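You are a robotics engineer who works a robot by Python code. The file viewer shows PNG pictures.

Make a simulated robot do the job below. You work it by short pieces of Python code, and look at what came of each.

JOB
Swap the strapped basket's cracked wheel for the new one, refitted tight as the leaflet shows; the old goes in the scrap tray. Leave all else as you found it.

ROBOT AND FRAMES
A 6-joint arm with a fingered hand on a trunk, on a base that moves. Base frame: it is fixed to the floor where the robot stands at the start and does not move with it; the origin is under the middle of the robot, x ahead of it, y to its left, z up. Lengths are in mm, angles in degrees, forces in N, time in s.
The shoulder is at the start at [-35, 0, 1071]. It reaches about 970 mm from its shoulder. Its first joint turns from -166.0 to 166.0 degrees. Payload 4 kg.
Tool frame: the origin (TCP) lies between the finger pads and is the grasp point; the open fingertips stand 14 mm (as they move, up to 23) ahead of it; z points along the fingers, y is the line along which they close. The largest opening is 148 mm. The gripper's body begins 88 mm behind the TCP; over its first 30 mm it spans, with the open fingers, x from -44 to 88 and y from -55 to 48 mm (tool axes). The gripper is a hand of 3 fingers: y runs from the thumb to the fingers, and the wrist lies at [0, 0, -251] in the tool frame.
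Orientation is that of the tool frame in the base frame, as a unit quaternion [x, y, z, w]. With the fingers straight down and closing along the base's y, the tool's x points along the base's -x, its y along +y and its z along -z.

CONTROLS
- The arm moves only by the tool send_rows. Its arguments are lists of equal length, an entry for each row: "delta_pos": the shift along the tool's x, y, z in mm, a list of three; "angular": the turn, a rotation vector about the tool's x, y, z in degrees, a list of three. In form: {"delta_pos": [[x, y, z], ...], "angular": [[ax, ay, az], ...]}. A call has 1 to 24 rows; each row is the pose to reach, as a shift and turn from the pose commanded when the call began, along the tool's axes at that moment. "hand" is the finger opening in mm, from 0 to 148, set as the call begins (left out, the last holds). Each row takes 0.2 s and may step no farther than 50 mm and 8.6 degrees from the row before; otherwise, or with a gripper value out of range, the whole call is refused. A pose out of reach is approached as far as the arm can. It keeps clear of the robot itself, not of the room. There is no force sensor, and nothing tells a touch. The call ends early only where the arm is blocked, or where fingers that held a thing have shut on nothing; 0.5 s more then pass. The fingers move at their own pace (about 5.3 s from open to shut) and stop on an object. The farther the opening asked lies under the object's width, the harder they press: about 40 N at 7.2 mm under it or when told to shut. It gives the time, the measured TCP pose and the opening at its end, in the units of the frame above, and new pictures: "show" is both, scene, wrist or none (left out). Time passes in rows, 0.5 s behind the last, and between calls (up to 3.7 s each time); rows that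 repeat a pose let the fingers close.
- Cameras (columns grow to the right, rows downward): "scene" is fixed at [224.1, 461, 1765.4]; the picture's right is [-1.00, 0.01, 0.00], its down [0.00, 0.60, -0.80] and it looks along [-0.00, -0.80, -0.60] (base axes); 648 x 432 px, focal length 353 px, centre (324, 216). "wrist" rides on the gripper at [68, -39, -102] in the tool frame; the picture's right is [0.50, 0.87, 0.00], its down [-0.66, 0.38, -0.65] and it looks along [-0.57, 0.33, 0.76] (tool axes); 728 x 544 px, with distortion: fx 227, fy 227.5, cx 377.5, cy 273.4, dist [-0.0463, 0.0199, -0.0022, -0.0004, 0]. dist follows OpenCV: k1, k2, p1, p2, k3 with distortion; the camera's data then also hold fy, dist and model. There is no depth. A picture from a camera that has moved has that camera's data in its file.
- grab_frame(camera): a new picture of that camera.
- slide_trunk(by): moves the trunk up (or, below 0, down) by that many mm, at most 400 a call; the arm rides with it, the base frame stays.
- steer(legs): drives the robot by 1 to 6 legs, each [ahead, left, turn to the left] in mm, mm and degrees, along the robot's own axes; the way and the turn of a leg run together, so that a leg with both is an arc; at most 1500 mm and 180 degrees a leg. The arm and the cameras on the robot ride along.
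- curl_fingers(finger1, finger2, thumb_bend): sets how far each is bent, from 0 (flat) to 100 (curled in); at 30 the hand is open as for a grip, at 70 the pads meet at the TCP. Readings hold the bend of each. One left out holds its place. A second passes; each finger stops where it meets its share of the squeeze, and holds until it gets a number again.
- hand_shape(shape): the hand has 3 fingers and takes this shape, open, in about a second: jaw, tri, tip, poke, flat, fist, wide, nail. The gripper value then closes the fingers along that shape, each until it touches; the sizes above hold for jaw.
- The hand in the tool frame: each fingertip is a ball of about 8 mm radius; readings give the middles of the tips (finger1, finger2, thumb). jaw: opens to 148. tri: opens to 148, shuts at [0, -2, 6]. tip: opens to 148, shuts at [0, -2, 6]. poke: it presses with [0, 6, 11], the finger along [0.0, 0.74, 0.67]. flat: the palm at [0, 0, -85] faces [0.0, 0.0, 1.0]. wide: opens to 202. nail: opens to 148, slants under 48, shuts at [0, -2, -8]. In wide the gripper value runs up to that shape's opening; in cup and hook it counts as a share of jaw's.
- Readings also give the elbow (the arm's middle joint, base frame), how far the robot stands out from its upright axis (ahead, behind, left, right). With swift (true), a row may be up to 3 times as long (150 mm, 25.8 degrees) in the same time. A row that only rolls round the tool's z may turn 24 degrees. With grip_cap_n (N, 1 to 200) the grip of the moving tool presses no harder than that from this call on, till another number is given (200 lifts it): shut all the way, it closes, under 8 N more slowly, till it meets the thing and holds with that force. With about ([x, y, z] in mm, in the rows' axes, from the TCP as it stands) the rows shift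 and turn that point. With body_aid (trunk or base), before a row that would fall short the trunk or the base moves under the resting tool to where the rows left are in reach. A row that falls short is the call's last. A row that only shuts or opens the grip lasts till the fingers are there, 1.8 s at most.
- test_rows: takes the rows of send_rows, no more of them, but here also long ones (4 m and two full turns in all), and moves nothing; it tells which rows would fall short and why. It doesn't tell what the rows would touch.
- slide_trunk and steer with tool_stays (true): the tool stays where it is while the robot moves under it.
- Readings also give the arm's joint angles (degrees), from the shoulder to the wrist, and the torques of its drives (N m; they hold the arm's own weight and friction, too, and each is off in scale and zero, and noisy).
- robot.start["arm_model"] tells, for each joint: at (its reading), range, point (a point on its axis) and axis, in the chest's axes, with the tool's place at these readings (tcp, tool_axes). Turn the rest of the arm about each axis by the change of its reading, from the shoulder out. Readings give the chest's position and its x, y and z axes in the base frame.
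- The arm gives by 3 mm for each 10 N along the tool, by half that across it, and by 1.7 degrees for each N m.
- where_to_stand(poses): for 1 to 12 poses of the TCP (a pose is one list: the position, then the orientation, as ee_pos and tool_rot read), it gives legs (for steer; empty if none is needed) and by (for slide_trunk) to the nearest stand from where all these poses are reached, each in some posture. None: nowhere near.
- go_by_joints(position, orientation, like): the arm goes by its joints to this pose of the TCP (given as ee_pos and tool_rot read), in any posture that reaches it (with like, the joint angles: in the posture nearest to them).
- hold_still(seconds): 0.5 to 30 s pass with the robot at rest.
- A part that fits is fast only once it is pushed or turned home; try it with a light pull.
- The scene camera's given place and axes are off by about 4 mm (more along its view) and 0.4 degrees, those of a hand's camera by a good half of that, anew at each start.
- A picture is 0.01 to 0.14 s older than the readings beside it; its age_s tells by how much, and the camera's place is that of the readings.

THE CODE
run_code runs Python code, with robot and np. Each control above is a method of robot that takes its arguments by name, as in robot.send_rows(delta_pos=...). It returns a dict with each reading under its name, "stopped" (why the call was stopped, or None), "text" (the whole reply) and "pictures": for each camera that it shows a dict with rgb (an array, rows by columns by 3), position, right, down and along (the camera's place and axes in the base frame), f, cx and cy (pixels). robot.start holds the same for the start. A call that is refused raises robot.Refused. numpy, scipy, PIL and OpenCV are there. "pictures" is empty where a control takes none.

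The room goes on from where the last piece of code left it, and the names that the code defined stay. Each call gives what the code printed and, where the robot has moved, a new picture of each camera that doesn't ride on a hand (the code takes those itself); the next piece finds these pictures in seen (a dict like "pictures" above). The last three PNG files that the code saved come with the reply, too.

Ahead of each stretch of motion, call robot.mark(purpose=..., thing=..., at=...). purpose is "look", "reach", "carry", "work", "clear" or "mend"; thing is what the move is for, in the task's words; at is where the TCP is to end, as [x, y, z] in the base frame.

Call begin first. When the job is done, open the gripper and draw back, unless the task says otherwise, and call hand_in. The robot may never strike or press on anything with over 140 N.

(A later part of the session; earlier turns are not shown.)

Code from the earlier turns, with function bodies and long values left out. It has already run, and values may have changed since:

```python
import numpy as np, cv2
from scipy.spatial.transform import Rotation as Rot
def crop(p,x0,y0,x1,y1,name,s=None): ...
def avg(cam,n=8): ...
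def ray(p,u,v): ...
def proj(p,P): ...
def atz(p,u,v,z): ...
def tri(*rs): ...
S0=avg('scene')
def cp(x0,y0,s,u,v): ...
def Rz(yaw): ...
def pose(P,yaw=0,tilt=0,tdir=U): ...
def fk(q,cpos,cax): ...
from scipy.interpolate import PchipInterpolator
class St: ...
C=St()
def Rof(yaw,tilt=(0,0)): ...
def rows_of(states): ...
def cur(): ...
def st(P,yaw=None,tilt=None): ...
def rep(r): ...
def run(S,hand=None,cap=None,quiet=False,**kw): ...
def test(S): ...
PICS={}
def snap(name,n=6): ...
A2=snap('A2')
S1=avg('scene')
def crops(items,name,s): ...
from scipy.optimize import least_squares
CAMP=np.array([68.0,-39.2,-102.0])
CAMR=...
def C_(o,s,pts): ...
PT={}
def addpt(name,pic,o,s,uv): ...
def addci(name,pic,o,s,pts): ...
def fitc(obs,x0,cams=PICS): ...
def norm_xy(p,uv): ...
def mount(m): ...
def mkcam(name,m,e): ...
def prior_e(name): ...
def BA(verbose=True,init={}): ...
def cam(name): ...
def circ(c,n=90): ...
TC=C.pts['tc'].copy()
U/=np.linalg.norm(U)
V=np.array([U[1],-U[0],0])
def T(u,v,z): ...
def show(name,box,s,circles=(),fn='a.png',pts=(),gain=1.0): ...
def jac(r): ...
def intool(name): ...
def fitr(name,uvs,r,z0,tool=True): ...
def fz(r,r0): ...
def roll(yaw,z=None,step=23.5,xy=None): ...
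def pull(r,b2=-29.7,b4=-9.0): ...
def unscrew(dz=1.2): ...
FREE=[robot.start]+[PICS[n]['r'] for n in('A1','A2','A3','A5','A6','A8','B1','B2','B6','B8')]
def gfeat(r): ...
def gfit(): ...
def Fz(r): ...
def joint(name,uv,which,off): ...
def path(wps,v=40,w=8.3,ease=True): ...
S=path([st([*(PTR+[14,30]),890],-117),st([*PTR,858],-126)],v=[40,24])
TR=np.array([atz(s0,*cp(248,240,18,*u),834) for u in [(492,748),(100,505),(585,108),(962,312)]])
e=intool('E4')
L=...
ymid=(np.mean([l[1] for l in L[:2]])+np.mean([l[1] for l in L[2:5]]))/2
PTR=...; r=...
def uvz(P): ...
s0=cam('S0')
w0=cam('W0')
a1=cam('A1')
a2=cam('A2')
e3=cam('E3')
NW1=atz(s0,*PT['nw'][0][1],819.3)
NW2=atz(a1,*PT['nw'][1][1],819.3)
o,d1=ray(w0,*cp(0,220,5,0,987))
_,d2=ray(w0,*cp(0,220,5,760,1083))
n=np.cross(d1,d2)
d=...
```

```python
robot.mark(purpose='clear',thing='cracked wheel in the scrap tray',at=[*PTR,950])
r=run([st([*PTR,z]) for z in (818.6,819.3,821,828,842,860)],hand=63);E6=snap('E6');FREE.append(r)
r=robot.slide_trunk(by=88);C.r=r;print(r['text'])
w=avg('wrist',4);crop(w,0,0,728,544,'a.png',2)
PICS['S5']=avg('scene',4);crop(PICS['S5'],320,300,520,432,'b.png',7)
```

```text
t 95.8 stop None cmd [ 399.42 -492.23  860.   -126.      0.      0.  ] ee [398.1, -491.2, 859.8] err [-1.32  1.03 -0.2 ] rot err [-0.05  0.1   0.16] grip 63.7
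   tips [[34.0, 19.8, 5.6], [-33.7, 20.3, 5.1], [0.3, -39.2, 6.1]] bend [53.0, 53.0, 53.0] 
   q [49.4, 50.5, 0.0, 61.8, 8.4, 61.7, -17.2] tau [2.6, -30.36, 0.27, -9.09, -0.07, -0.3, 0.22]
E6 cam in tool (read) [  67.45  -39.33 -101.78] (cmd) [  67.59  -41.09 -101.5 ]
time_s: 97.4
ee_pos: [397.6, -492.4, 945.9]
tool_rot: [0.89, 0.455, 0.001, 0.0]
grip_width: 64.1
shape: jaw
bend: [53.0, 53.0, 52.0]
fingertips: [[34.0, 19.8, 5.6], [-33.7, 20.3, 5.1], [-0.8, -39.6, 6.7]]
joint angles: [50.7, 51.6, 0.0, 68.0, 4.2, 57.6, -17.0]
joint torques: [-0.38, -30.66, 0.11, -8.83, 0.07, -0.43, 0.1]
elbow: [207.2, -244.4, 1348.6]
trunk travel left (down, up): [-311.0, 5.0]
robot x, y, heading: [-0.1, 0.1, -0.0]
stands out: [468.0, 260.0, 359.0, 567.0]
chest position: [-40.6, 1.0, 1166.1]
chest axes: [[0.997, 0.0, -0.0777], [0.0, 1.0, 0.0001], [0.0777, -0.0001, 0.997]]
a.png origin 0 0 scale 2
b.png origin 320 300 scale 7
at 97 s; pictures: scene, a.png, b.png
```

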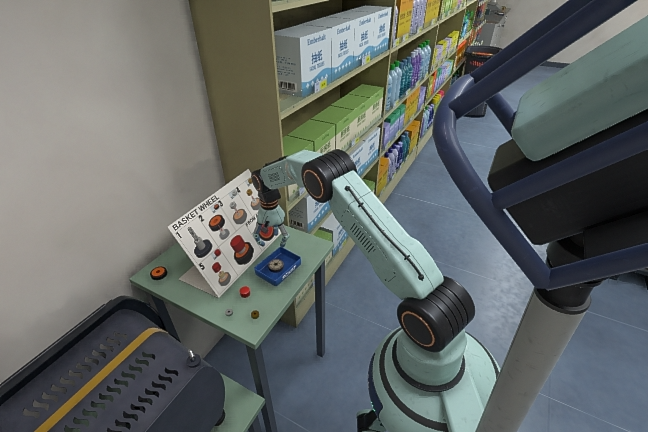

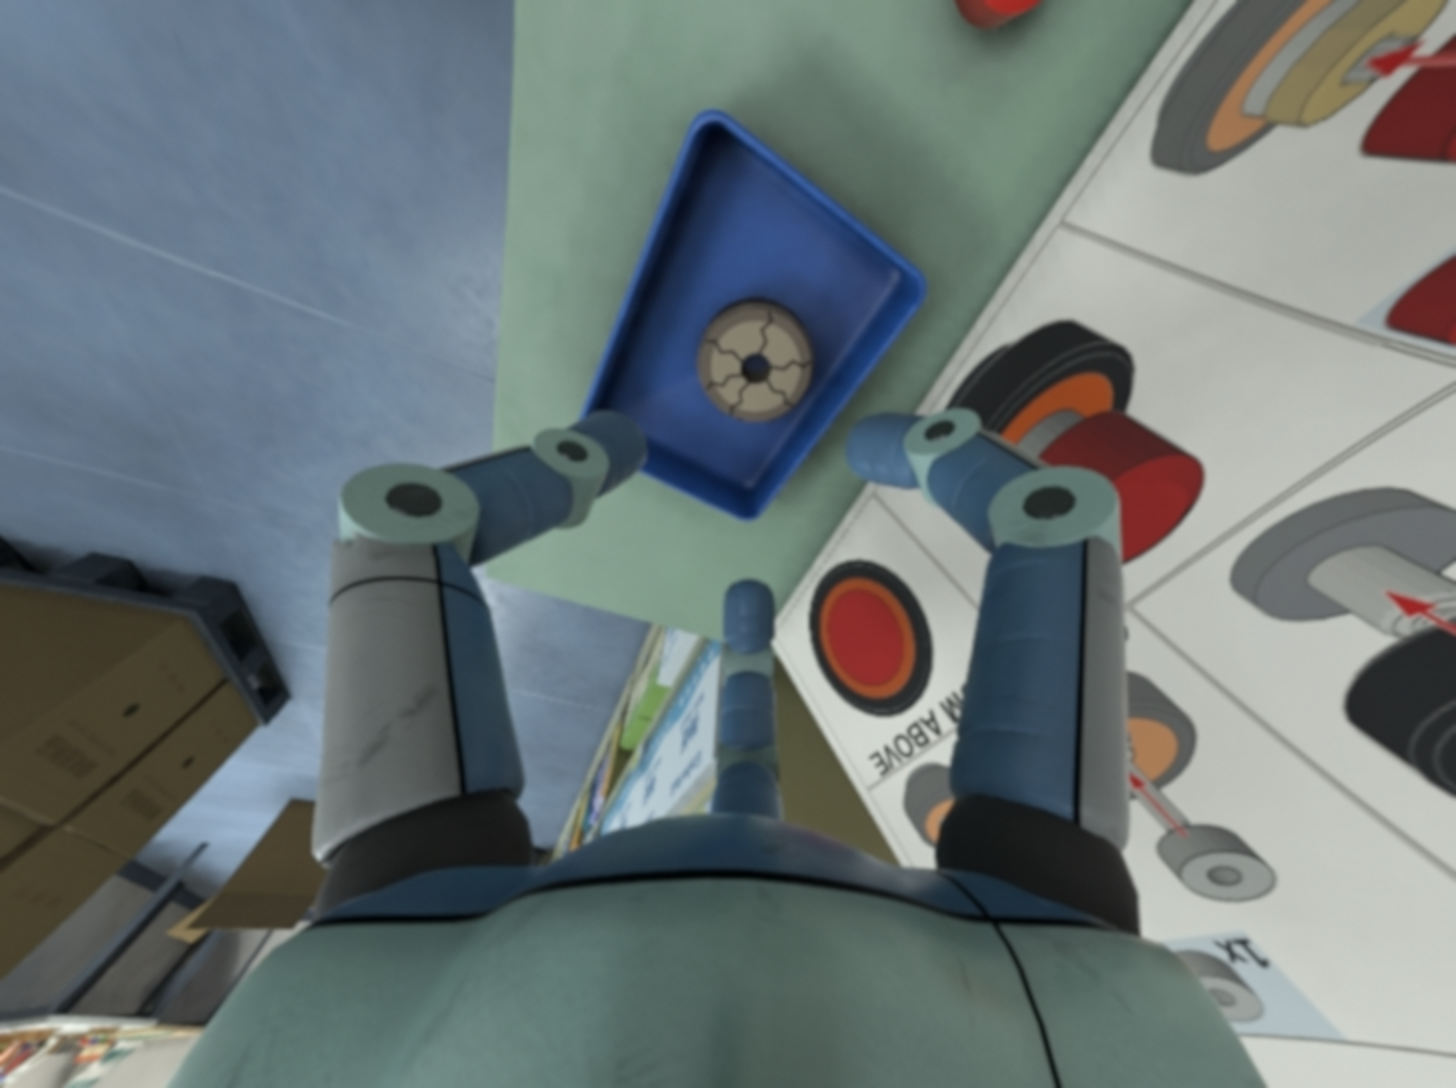

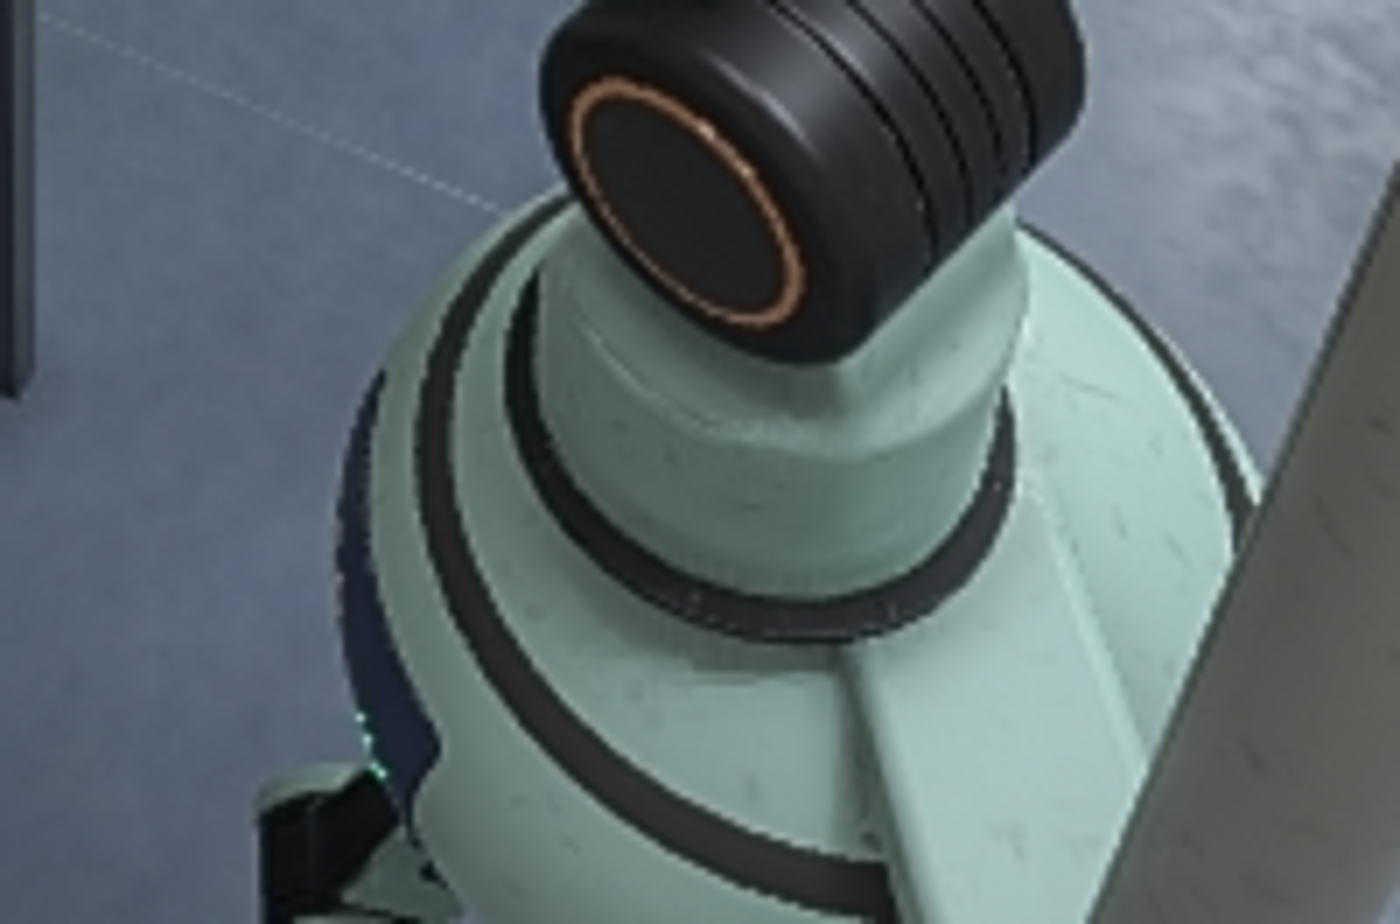

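```python
C.P=np.array([399.0,-492.3,947.2])
print('body',[atz(s0,*cp(320,300,7,335,540),z) for z in (820,870)],'knee',atz(s0,*cp(320,300,7,257,830),400))
r=C.r;cax0=np.array(r['chest axes']);cp0=np.array(r['chest position'])
def ik(P,R,cpos,cax,q0):
    idx=[0,1,3,4,5,6]
    def f(x):
        q=np.zeros(7);q[idx]=x;Tt,M,_,_=fk(q,cpos,cax)
        return np.r_[Tt-P,(Rot.from_matrix(M)*R.inv()).as_rotvec()*500]
    s=least_squares(f,np.array(q0,float)[idx]);q=np.zeros(7);q[idx]=s.x;return q,np.abs(s.fun).max()
NW=np.array([833.6,-462.3])
LEAF=np.array([T(366+8*a,80+424*a,1067) for a in np.linspace(0,1,60)]+[T(218+148*a,85-5*a,802+265*a) for a in np.linspace(0,1,40)])
def clear(q,cpos,cax):
    Tt,M,pts,axs=fk(q,cpos,cax);a=axs[4];b=axs[5];c=np.cross(a,b);D=LEAF-pts[5]
    al=-(D@a);d=np.sqrt(np.maximum(np.abs(D@b)-28,0)**2+np.maximum(np.abs(D@c)-36,0)**2+np.maximum(al-340,0)**2)
    return d.min()
H=np.degrees(np.arctan2(U[1],U[0]));print(H)
for u0 in(-160,-145):
  for v0 in(-60,-120,-180):
    O=T(u0,v0,0);Rh=Rot.from_euler('z',H,degrees=True);cpos=O+Rh.apply(cp0);cax=Rh.apply(cax0)
    q,e=ik(np.r_[NW,816.5],Rof(-120),cpos,cax,[10,70,0,50,0,60,0]);print(u0,v0,q,round(e,2),'clear',round(clear(q,cpos,cax)),
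      test([st(Rh.inv().apply(np.r_[NW,816.5]-O),-91)]).split('\n')[0])
```

```text
body [array([102.2 , -49.13, 820.  ]), array([108.61, -22.28, 870.  ])] knee [ 105.91 -118.84  400.  ]
-28.882197481064267
-160 -60 [ 10.76  68.66   0.    52.42   1.01  54.54 -10.19] 0.0 clear 35 every row is in reach
-160 -120 [ 15.64  71.86   0.    45.57   1.41  58.29 -15.21] 0.0 clear 32 every row is in reach
-160 -180 [ 20.31  77.73   0.    33.12   1.7   64.98 -19.85] 0.0 clear 32 every row is in reach
-145 -60 [ 11.    65.87   0.    58.66   1.09  51.1  -10.52] 0.0 clear 40 every row is in reach
-145 -120 [ 15.98  68.63   0.    52.69   1.5   54.4  -15.69] 0.0 clear 38 every row is in reach
-145 -180 [ 20.73  73.19   0.    42.94   1.82  59.71 -20.47] 0.0 clear 37 every row is in reach
at 97 s; pictures: scene
```

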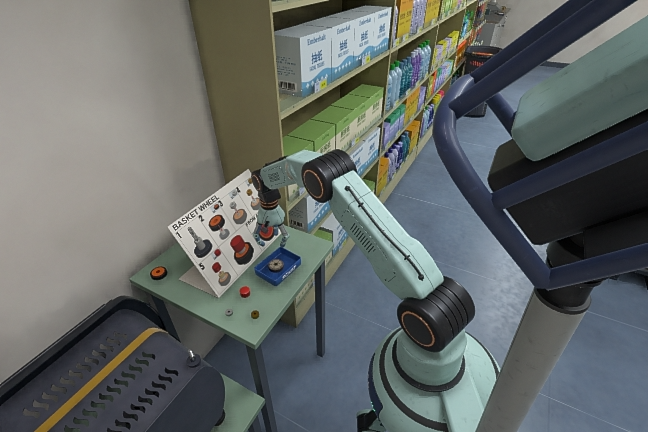

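```python
robot.mark(purpose='reach',thing='new wheel',at=[*NW,816.5])
S=path([st([450,-250,980],-108),st([480,10,985],-91)],v=45);print(len(S))
r=run(S,hand=80)
def leg_to(xy,h):
    x,y,h0=C.r['robot x, y, heading'];th=np.radians(h-h0)
    d=Rot.from_euler('z',-(np.radians(h0)+th/2)).apply([xy[0]-x,xy[1]-y,0])/np.sinc(th/2/np.pi)
    return [float(d[0]),float(d[1]),float(h-h0)]
def walk(leg):
    b0=np.array(C.r['robot x, y, heading'])
    r=robot.steer(legs=[leg]);C.r=r;b1=np.array(r['robot x, y, heading'])
    C.P=np.r_[b1[:2],0]+Rot.from_euler('z',b1[2]-b0[2],degrees=True).apply(C.P-np.r_[b0[:2],0]);C.yaw+=b1[2]-b0[2]
    print(r['text']);rep(r);print('stand',uvz(np.r_[b1[:2],0]));return r
leg=leg_to(T(-152,-60,0),H);print(leg,T(-152,-60,0))
walk(leg);F1=snap('F1')
show('F1',(0,0,728,544),2,[np.r_[NW,819.3,22.3]],pts=[C.pts[k] for k in ('lf','lb','tw')]+[LEAF[0]])
```

```text
13
t 100.4 stop None cmd [480.  10. 985. -91.   0.   0.] ee [482.3, 9.9, 983.3] err [ 2.3 -0.1 -1.7] rot err [0.08 0.08 0.19] grip 79.7
   tips [[41.8, 23.9, 5.4], [-40.6, 24.5, 5.6], [-0.4, -48.1, 5.9]] bend [48.0, 49.0, 48.0] 
   q [-1.2, 27.3, 0.0, 105.3, -0.1, 43.1, 2.2] tau [-0.08, -23.54, 0.05, -6.98, 0.05, -0.54, 0.2]
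[335.6860744279947, 42.27499537976927, -28.882197481064267] [331.98 -42.22   0.  ]
time_s: 106.6
ee_pos: [701.9, -179.7, 985.5]
tool_rot: [0.83, 0.558, 0.001, -0.002]
grip_width: 79.7
shape: jaw
bend: [48.0, 49.0, 48.0]
fingertips: [[41.8, 23.9, 5.4], [-40.6, 24.5, 5.6], [-0.4, -48.1, 5.9]]
joint angles: [-1.1, 27.2, 0.0, 105.3, 0.1, 43.0, 1.9]
joint torques: [-1.01, -22.76, 0.27, -7.21, 0.01, -0.41, 0.19]
elbow: [456.5, -90.8, 1461.0]
trunk travel left (down, up): [-311.0, 6.0]
robot x, y, heading: [245.9, -17.0, -21.0]
stands out: [532.0, 260.0, 359.0, 260.0]
chest position: [212.3, -1.5, 1164.9]
chest axes: [[0.9295, -0.3604, -0.079], [0.3615, 0.9324, 0.0], [0.0737, -0.0286, 0.9969]]
stopped in leg 1: the robot was blocked (the scanner: something stands in the base's way); the commanded pose is now the measured one
t 106.6 stop stopped in leg 1: the robot was blocked (the scanner: something stands in the base's way); the commanded pose is now the measured one cmd [ 697.66 -179.81  985.   -112.      0.      0.  ] ee [701.9, -179.7, 985.5] err [4.24 0.11 0.5 ] rot err [ 0.25  0.03 -0.17] grip 79.7
   tips [[41.8, 23.9, 5.4], [-40.6, 24.5, 5.6], [-0.4, -48.1, 5.9]] bend [48.0, 49.0, 48.0] 
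   q [-1.1, 27.2, 0.0, 105.3, 0.1, 43.0, 1.9] tau [-1.01, -22.76, 0.27, -7.21, 0.01, -0.41, 0.19]
stand [-239.56  -40.51    0.  ]
F1 cam in tool (read) [  68.09  -37.1  -102.35] (cmd) [  69.49  -32.78 -103.2 ]
a.png F1 (0, 0, 728, 544) 2
at 107 s; pictures: scene, a.png
```

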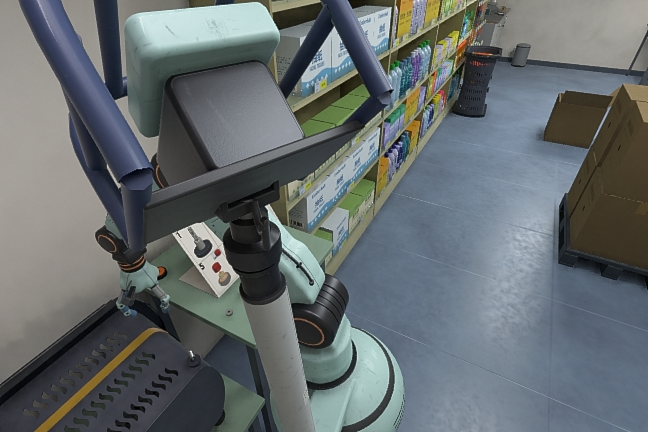

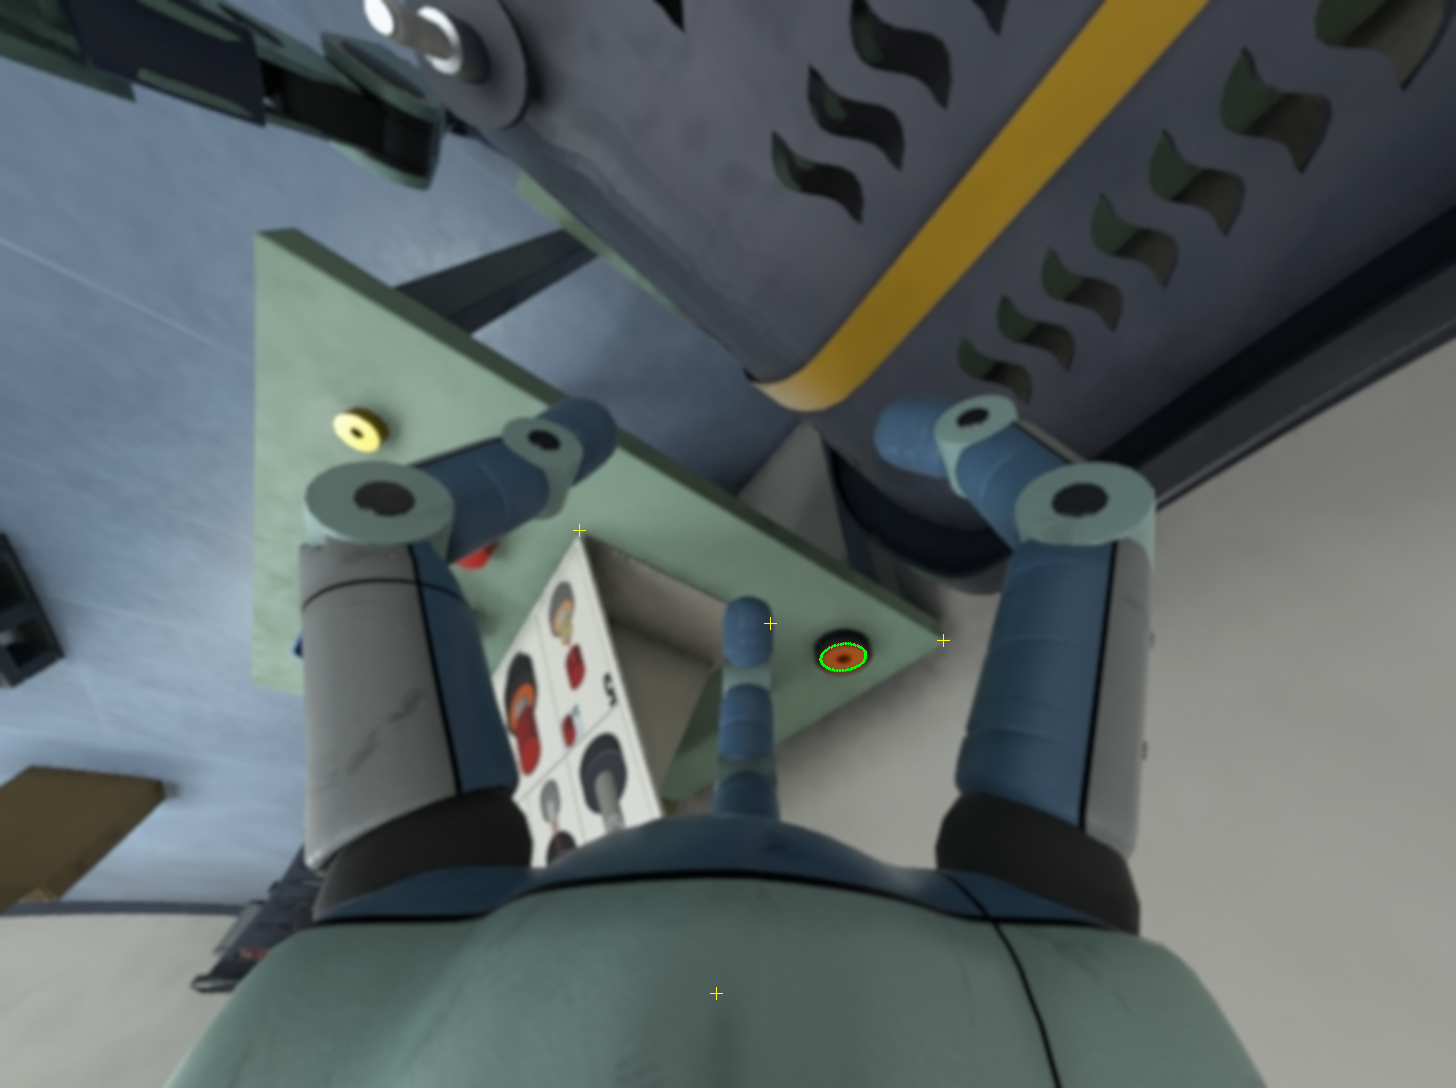

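```python
def resync(r,p=None):
    Tt,M,_,_=fk(r['joint angles'],np.array(r['chest position']),r['chest axes'])
    Ps=[Tt,np.array(r['ee_pos'])];Rs=[Rot.from_matrix(M),Rot.from_quat(r['tool_rot'])]
    if p is not None:
        Rc=Rot.align_vectors(np.array([p['right'],p['down'],p['along']]),CAMR)[0];Rs.append(Rc);Ps.append(p['position']-Rc.apply(CAMP))
    R=Rot.concatenate(Rs).mean();e=np.degrees((R*Rz(C.yaw).inv()).as_rotvec())
    print('pose estimates',np.array(Ps),[np.degrees((x*Rz(C.yaw).inv()).as_rotvec()) for x in Rs])
    C.P=np.mean(Ps,0);C.yaw+=e[2];C.tilt=e[:2];print('now',cur())
    if p is not None:p['cmd']=cur()
resync(C.r,F1);f1=cam('F1')
print('tc from F1',atz(f1,*cp(0,0,2,256,233),800),TC,'nw',atz(f1,*cp(0,0,2,843,659),819.3))
# vertical edges of legs: intersect the plan-view bearings of two cameras
def vline(*obs):
    A=[];b=[]
    for p,uv in obs:
        o,d=ray(p,*uv);n=np.array([-d[1],d[0]]);n/=np.linalg.norm(n);A.append(n);b.append(n@o[:2])
    return np.linalg.lstsq(np.array(A),np.array(b),rcond=None)[0]
def legpts(u0,u1,v0,v1,zs): return [T(u,v,z) for u in(u0,u1) for v in (v0,v1) for z in zs]
show('F1',(110,60,340,200),6,pts=legpts(25,55,25,55,[0,200,400,600]),fn='a.png',gain=1.8)
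show('S0',(220,250,350,432),7,pts=legpts(25,55,25,55,[400,600])+legpts(25,55,475,505,[0,300,600])+legpts(25,55,-32,-62,[300,400]),fn='b.png',gain=1.5)
Rh=Rot.from_euler('z',-21,degrees=True)
for u0,v0 in((-158,263),(-175,250),(-190,240)):
    O=T(u0,v0,0);cpos=O+Rh.apply(cp0);cax=Rh.apply(cax0)
    q,e=ik(np.r_[NW,816.5],Rof(-115),cpos,cax,[10,70,0,50,0,60,0]);print(u0,v0,q,round(e,2),'clear',round(clear(q,cpos,cax)))
```

```text
pose estimates [[ 702.98 -181.01  983.42]
 [ 701.9  -179.7   985.5 ]
 [ 704.05 -180.57  985.99]] [array([ 0.15, -0.03, -0.06]), array([ 0.25,  0.03, -0.17]), array([ 0.16, -0.01, -0.11])]
now [ 702.98 -180.43  984.97 -112.12    0.19   -0.  ]
tc from F1 [ 437.69 -168.93  800.  ] [ 436.09 -168.18  797.94] nw [ 834.93 -464.36  819.3 ]
a.png F1 (110, 60, 340, 200) 6
b.png S0 (220, 250, 350, 432) 7
-158 263 [-8.77 72.08  0.   44.85 -0.8  58.67 13.16] 0.0 clear 28
-175 250 [-7.36 75.79  0.   36.78 -0.65 63.02 11.64] 0.0 clear 20
-190 240 [-6.28 81.1   0.   25.4  -0.53 69.07 10.45] 0.0 clear 8
at 107 s; pictures: a.png, b.png
```

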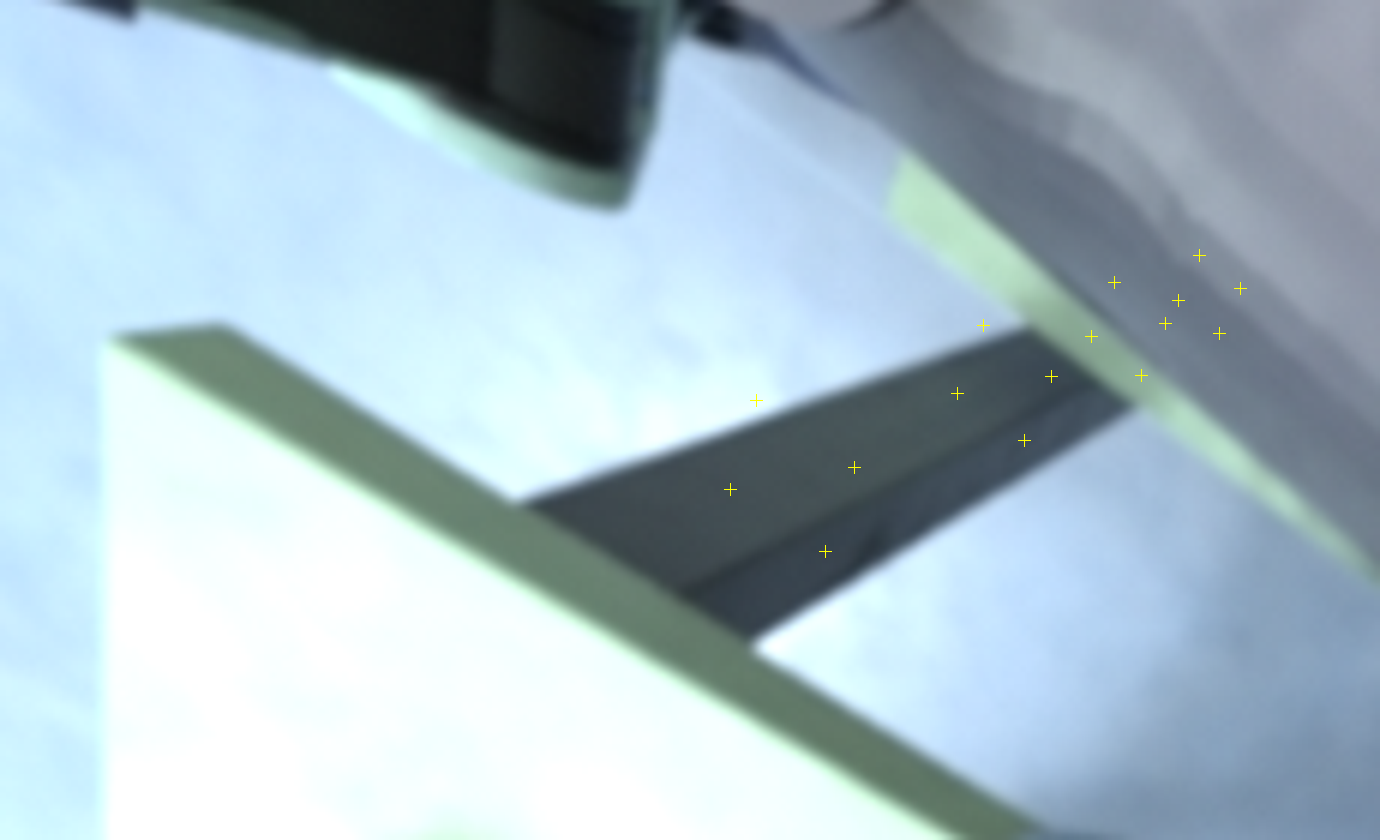

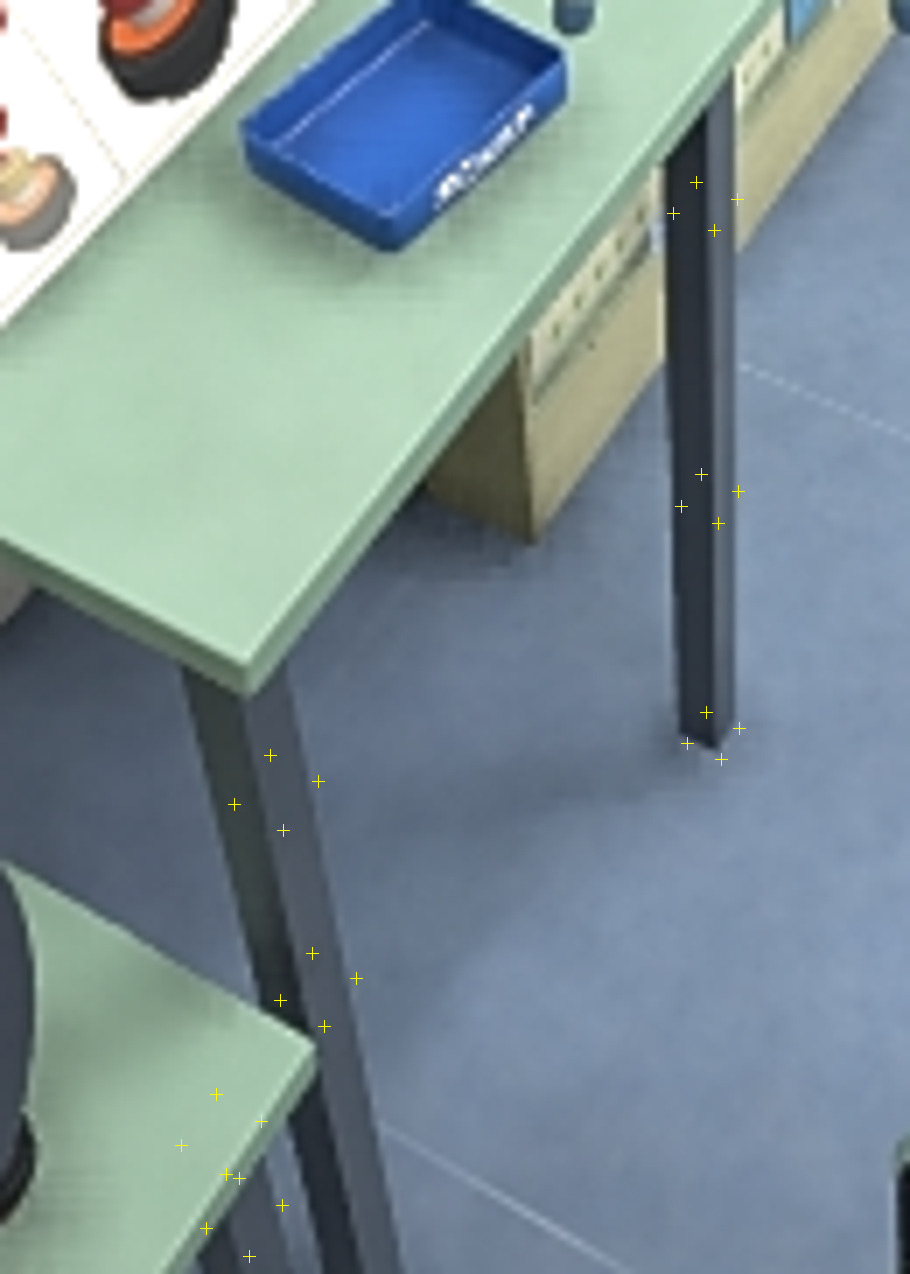

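```python
robot.mark(purpose='reach',thing='new wheel',at=[*NW,816.5])
def walk_stay(leg):
    r=robot.steer(legs=[leg],tool_stays=True);C.r=r;b1=np.array(r['robot x, y, heading'])
    rep(r);print('stand',uvz(np.r_[b1[:2],0]),b1,r['chest position']);return r
r=walk_stay(leg_to(T(-283,160,0),-22))
if not r['stopped']:
    r=walk_stay(leg_to(T(-152,268,0),-25))
F2=snap('F2')
show('F2',(0,0,728,544),2,[np.r_[NW,819.3,22.3]],pts=[C.pts[k] for k in ('lf','lb','tw','tc')])
```

```text
t 111.4 stop None cmd [ 702.98 -180.43  984.97 -112.12    0.19   -0.  ] ee [703.5, -179.4, 984.5] err [ 0.52  1.03 -0.47] rot err [-0.06  0.22 -0.22] grip 79.7
   tips [[41.8, 23.9, 5.4], [-40.6, 24.5, 5.6], [-0.4, -48.1, 5.9]] bend [48.0, 49.0, 48.0] 
   q [-21.0, 41.1, 0.0, 79.3, -1.9, 55.5, 22.0] tau [-1.52, -27.46, 0.02, -9.06, -0.02, -0.26, 0.25]
stand [-282.57  155.21    0.  ] [ 113.7 -167.6  -22.3] [78.4, -152.7, 1165.4]
t 115.4 stop None cmd [ 702.98 -180.43  984.97 -112.12    0.19   -0.  ] ee [702.8, -181.8, 984.2] err [-0.18 -1.37 -0.77] rot err [ 0.03  0.29 -0.47] grip 79.7
   tips [[41.8, 23.9, 5.4], [-40.6, 24.5, 5.6], [-0.4, -48.1, 5.9]] bend [48.0, 49.0, 48.0] 
   q [-40.5, 36.4, 0.0, 90.0, -3.5, 50.6, 40.2] tau [-1.86, -25.84, 0.46, -8.1, 0.01, -0.28, 0.12]
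stand [-152.58  268.29    0.  ] [ 172.9 -329.4  -25.1] [137.1, -313.9, 1166.0]
F2 cam in tool (read) [  67.75  -38.92 -102.75] (cmd) [  66.86  -37.51 -102.08]
a.png F2 (0, 0, 728, 544) 2
at 115 s; pictures: scene, a.png
```

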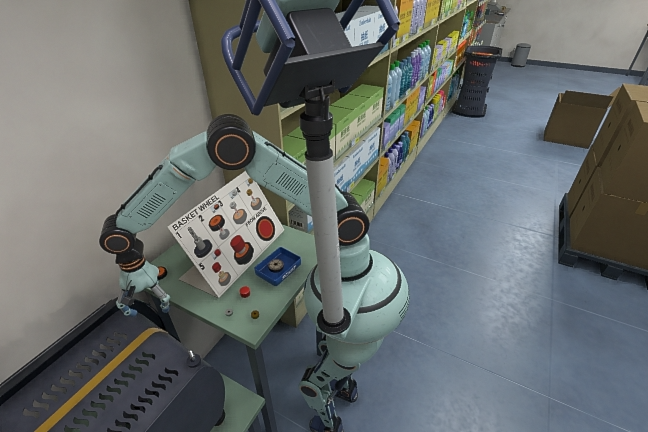

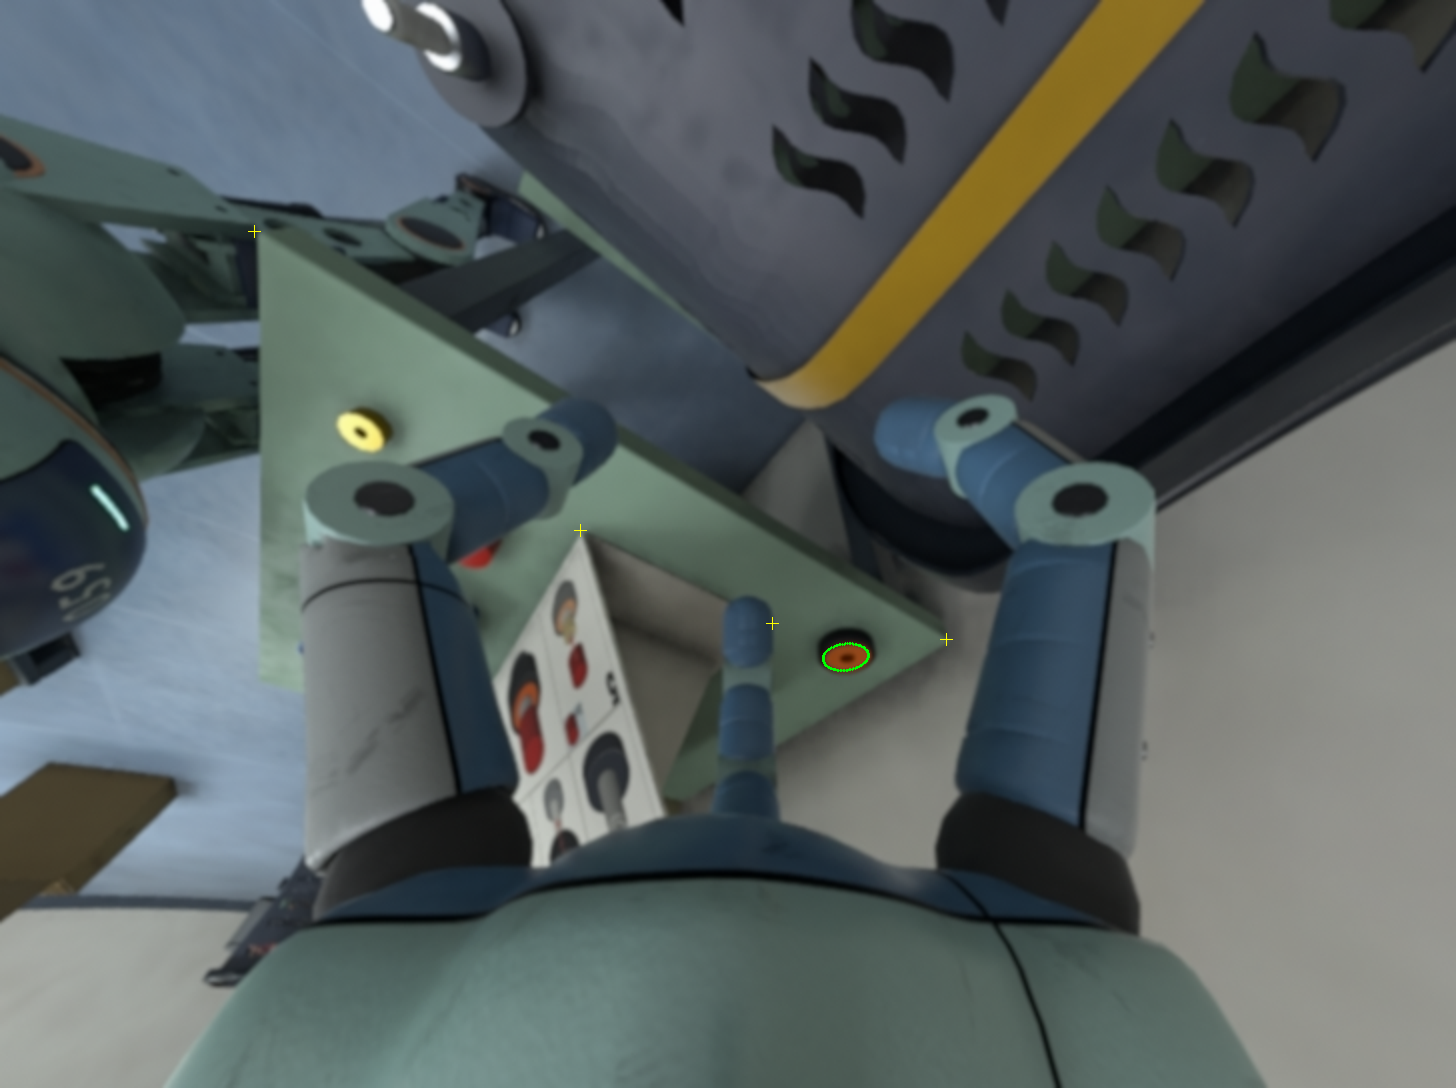

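```python
resync(C.r,F2)
NW=np.array([834.3,-463.3])
def check(S):
    r=C.r;cpos=np.array(r['chest position']);cax=np.array(r['chest axes']);q=np.array(r['joint angles'])
    for s in S:
        R=Rof(s[3],s[4:6]);q,e=ik(s[:3],R,cpos,cax,q);D=R.inv().apply(LEAF-s[:3]);rr=np.hypot(D[:,0],D[:,1])
        h=np.sqrt(np.maximum(rr-80,0)**2+np.maximum(np.abs(D[:,2]+63)-77,0)**2).min()
        w=np.sqrt(np.maximum(rr-52,0)**2+np.maximum(np.abs(D[:,2]+215)-75,0)**2).min()
        print(uvz(s[:3]).round(),q.round(),round(e,1),'forearm',round(clear(q,cpos,cax)),'hand',round(h),'wrist',round(w))
S=path([st(T(400,-85,975),-114,(0,0)),st(T(474,-5,935),-117,(0,0)),st([*NW,880],-119,(0,0)),st([*NW,850],-119,(0,0))],v=[40,35,28,18])
check(list(S)+[st([*NW,816.5],-119,(0,0))]);print(test(list(S)+[st([*NW,816.5],-119,(0,0))]))
```

```text
pose estimates [[ 702.12 -181.64  983.75]
 [ 702.8  -181.8   984.2 ]
 [ 702.91 -182.24  985.02]] [array([ 0.11,  0.44, -0.49]), array([ 0.22,  0.29, -0.47]), array([ 0.16,  0.36, -0.41])]
now [ 702.61 -181.89  984.32 -112.57    0.16    0.36]
[ 259. -117.  984.] [-39.  38.   0.  86.  -3.  52.  39.] 0.0 forearm 230 hand 125 wrist 181
[ 298. -115.  983.] [-36.  42.   0.  79.  -3.  56.  36.] 0.0 forearm 219 hand 118 wrist 165
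[ 337. -110.  981.] [-34.  46.   0.  71.  -3.  59.  33.] 0.0 forearm 208 hand 111 wrist 151
[ 373. -100.  978.] [-31.  50.   0.  63.  -3.  63.  31.] 0.0 forearm 195 hand 100 wrist 138
[405. -81. 974.] [-28.  53.   0.  57.  -2.  66.  28.] 0.0 forearm 179 hand 86 wrist 123
[430. -59. 965.] [-25.  56.   0.  53.  -2.  67.  26.] 0.0 forearm 161 hand 73 wrist 108
[452. -36. 953.] [-23.  59.   0.  49.  -2.  68.  24.] 0.0 forearm 144 hand 64 wrist 96
[470. -12. 940.] [-20.  61.   0.  46.  -2.  68.  23.] 0.0 forearm 128 hand 59 wrist 88
[481.  12. 925.] [-18.  63.   0.  46.  -2.  67.  21.] 0.0 forearm 116 hand 54 wrist 82
[487.  36. 911.] [-16.  63.   0.  48.  -1.  65.  20.] 0.0 forearm 104 hand 51 wrist 77
[490.  57. 896.] [-14.  63.   0.  49.  -1.  63.  19.] 0.0 forearm 92 hand 56 wrist 74
[491.  66. 877.] [-14.  65.   0.  50.  -1.  61.  18.] 0.0 forearm 77 hand 65 wrist 74
[491.  66. 859.] [-13.  66.   0.  49.  -1.  60.  18.] 0.0 forearm 63 hand 73 wrist 74
[491.  66. 850.] [-13.  67.   0.  49.  -1.  59.  18.] 0.0 forearm 56 hand 78 wrist 74
[491.  66. 816.] [-13.  71.   0.  47.  -1.  58.  18.] 0.0 forearm 30 hand 94 wrist 74
every row is in reach
fingertips at the last pose, as now bent (base frame): [[876.0, -438.0, 811.0], [836.0, -511.0, 812.0], [793.0, -440.0, 811.0]]
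at 115 s; pictures: scene
```

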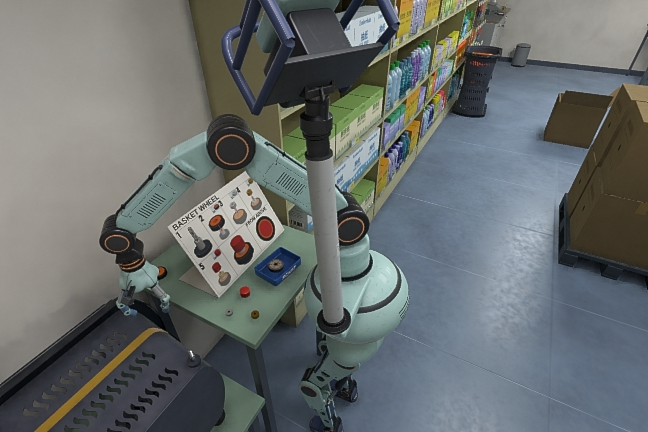

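```python
r=run(S);F3=snap('F3');print('Fz',Fz(r),r['chest position'])
show('F3',(250,130,500,340),5,[np.r_[NW,819.3,22.3]],gain=1.6)
PICS['S6']=avg('scene',4)
Tt,M,pts,axs=fk(r['joint angles'],np.array(r['chest position']),r['chest axes']);c_=np.cross(axs[4],axs[5])
show('S6',(110,150,250,300),7,pts=[pts[5]-axs[4]*l+axs[5]*b*28+c_*c*36 for l in (60,120,180) for b in(-1,1) for c in(-1,1)]+[LEAF[0]],fn='b.png')
```

```text
t 118.6 stop None cmd [ 834.3 -463.3  850.  -119.     0.     0. ] ee [833.4, -462.9, 852.0] err [-0.9  0.4  2. ] rot err [-0.12  0.2   0.18] grip 79.7
   tips [[41.8, 23.9, 5.4], [-40.6, 24.5, 5.6], [-0.4, -48.1, 5.9]] bend [48.0, 49.0, 48.0] 
   q [-13.6, 67.3, 0.0, 49.0, -1.4, 59.4, 18.1] tau [-0.71, -34.31, 0.02, -8.49, -0.05, -0.5, 0.12]
F3 cam in tool (read) [  67.75  -37.21 -100.56] (cmd) [  67.89  -38.2  -102.4 ]
Fz 0.5 [137.2, -314.2, 1166.0]
a.png F3 (250, 130, 500, 340) 5
b.png S6 (110, 150, 250, 300) 7
at 119 s; pictures: scene, a.png, b.png
```

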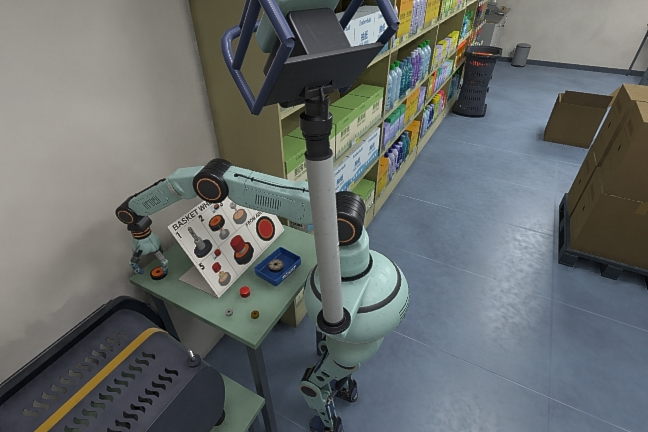

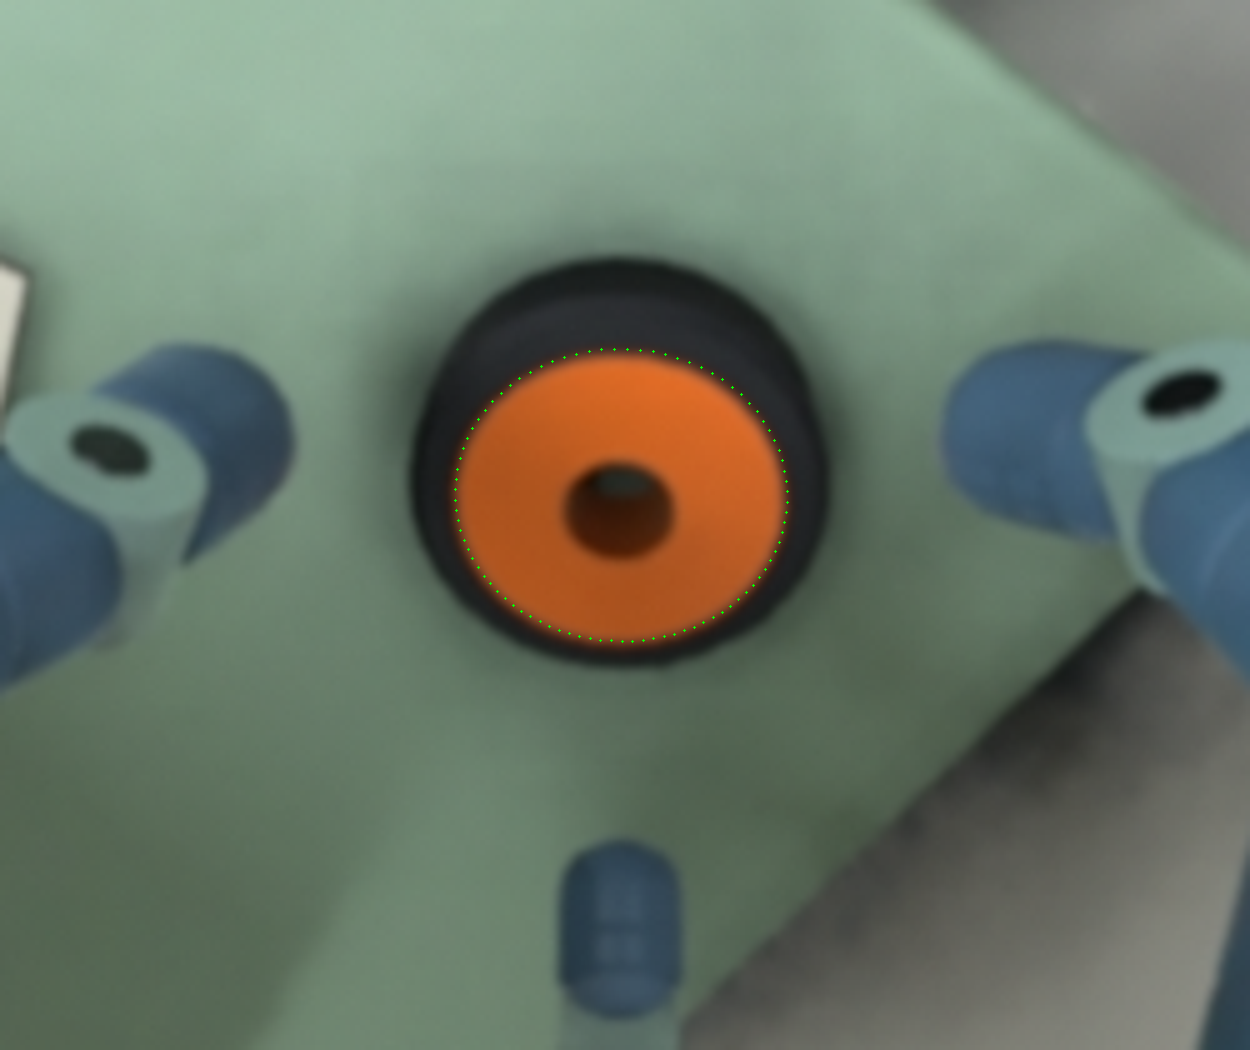

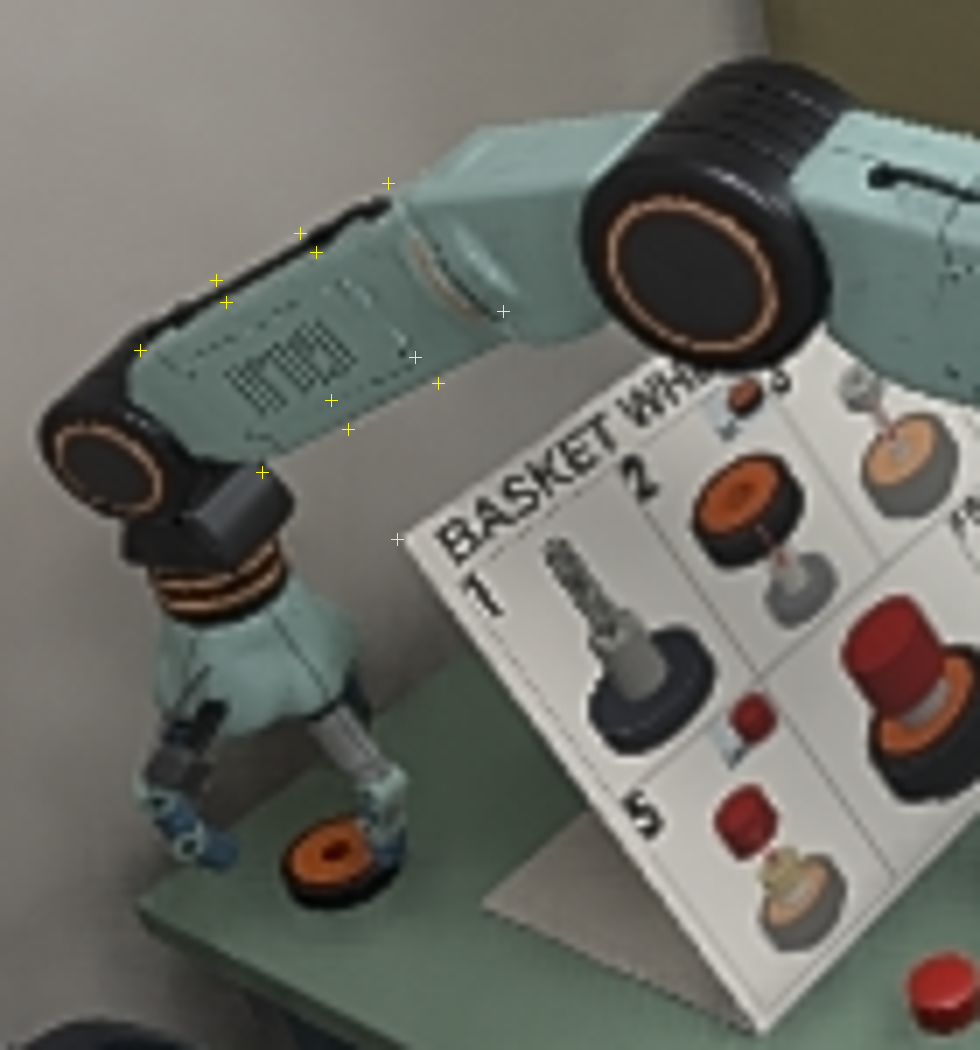

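```python
h=atz(intool('F3'),*cp(250,130,5,620,511),850.5-819.3);print(h)
NW=NW+Rof(C.yaw).apply([h[0],h[1],0])[:2];print(NW)
r=run([st([*NW,z]) for z in (843,832,823,818,816.2)],hand=70);print('Fz',Fz(r));F4=snap('F4')
if Fz(r)>-6:
    r=run([cur()],hand=48,cap=20);print('Fz',Fz(r));F5=snap('F5')
    crops([(F4,290,185,460,320),(F5,290,185,460,320)],'a.png',5)
```

```text
[-0.21  0.02 31.2 ]
[ 834.22 -463.49]
t 119.8 stop None cmd [ 834.22 -463.49  816.2  -119.      0.      0.  ] ee [835.0, -464.5, 815.8] err [ 0.78 -1.01 -0.4 ] rot err [-0.12  0.2   0.18] grip 69.0
   tips [[37.1, 20.7, 5.7], [-36.0, 22.0, 5.7], [0.0, -42.6, 6.4]] bend [51.0, 51.0, 51.0] 
   q [-13.5, 71.3, 0.0, 46.7, -1.5, 57.7, 18.0] tau [-1.43, -34.25, 0.13, -8.03, 0.07, -0.61, 0.1]
Fz -0.0
F4 cam in tool (read) [  67.93  -39.15 -102.56] (cmd) [  67.66  -37.98 -102.  ]
t 121.0 stop None cmd [ 834.22 -463.49  816.2  -119.      0.      0.  ] ee [835.0, -464.5, 815.8] err [ 0.78 -1.01 -0.4 ] rot err [-0.12  0.2   0.18] grip 53.8
   tips [[29.4, 17.0, 5.1], [-29.1, 16.7, 5.0], [0.3, -33.1, 5.0]] bend [56.0, 56.0, 56.0] 
   q [-13.5, 71.3, 0.0, 46.7, -1.5, 57.7, 18.0] tau [-1.33, -34.01, -0.16, -8.97, -0.01, -0.45, 0.15]
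Fz 0.2
F5 cam in tool (read) [  68.02  -39.2  -102.46] (cmd) [  67.75  -38.03 -101.9 ]
at 121 s; pictures: scene, a.png
```

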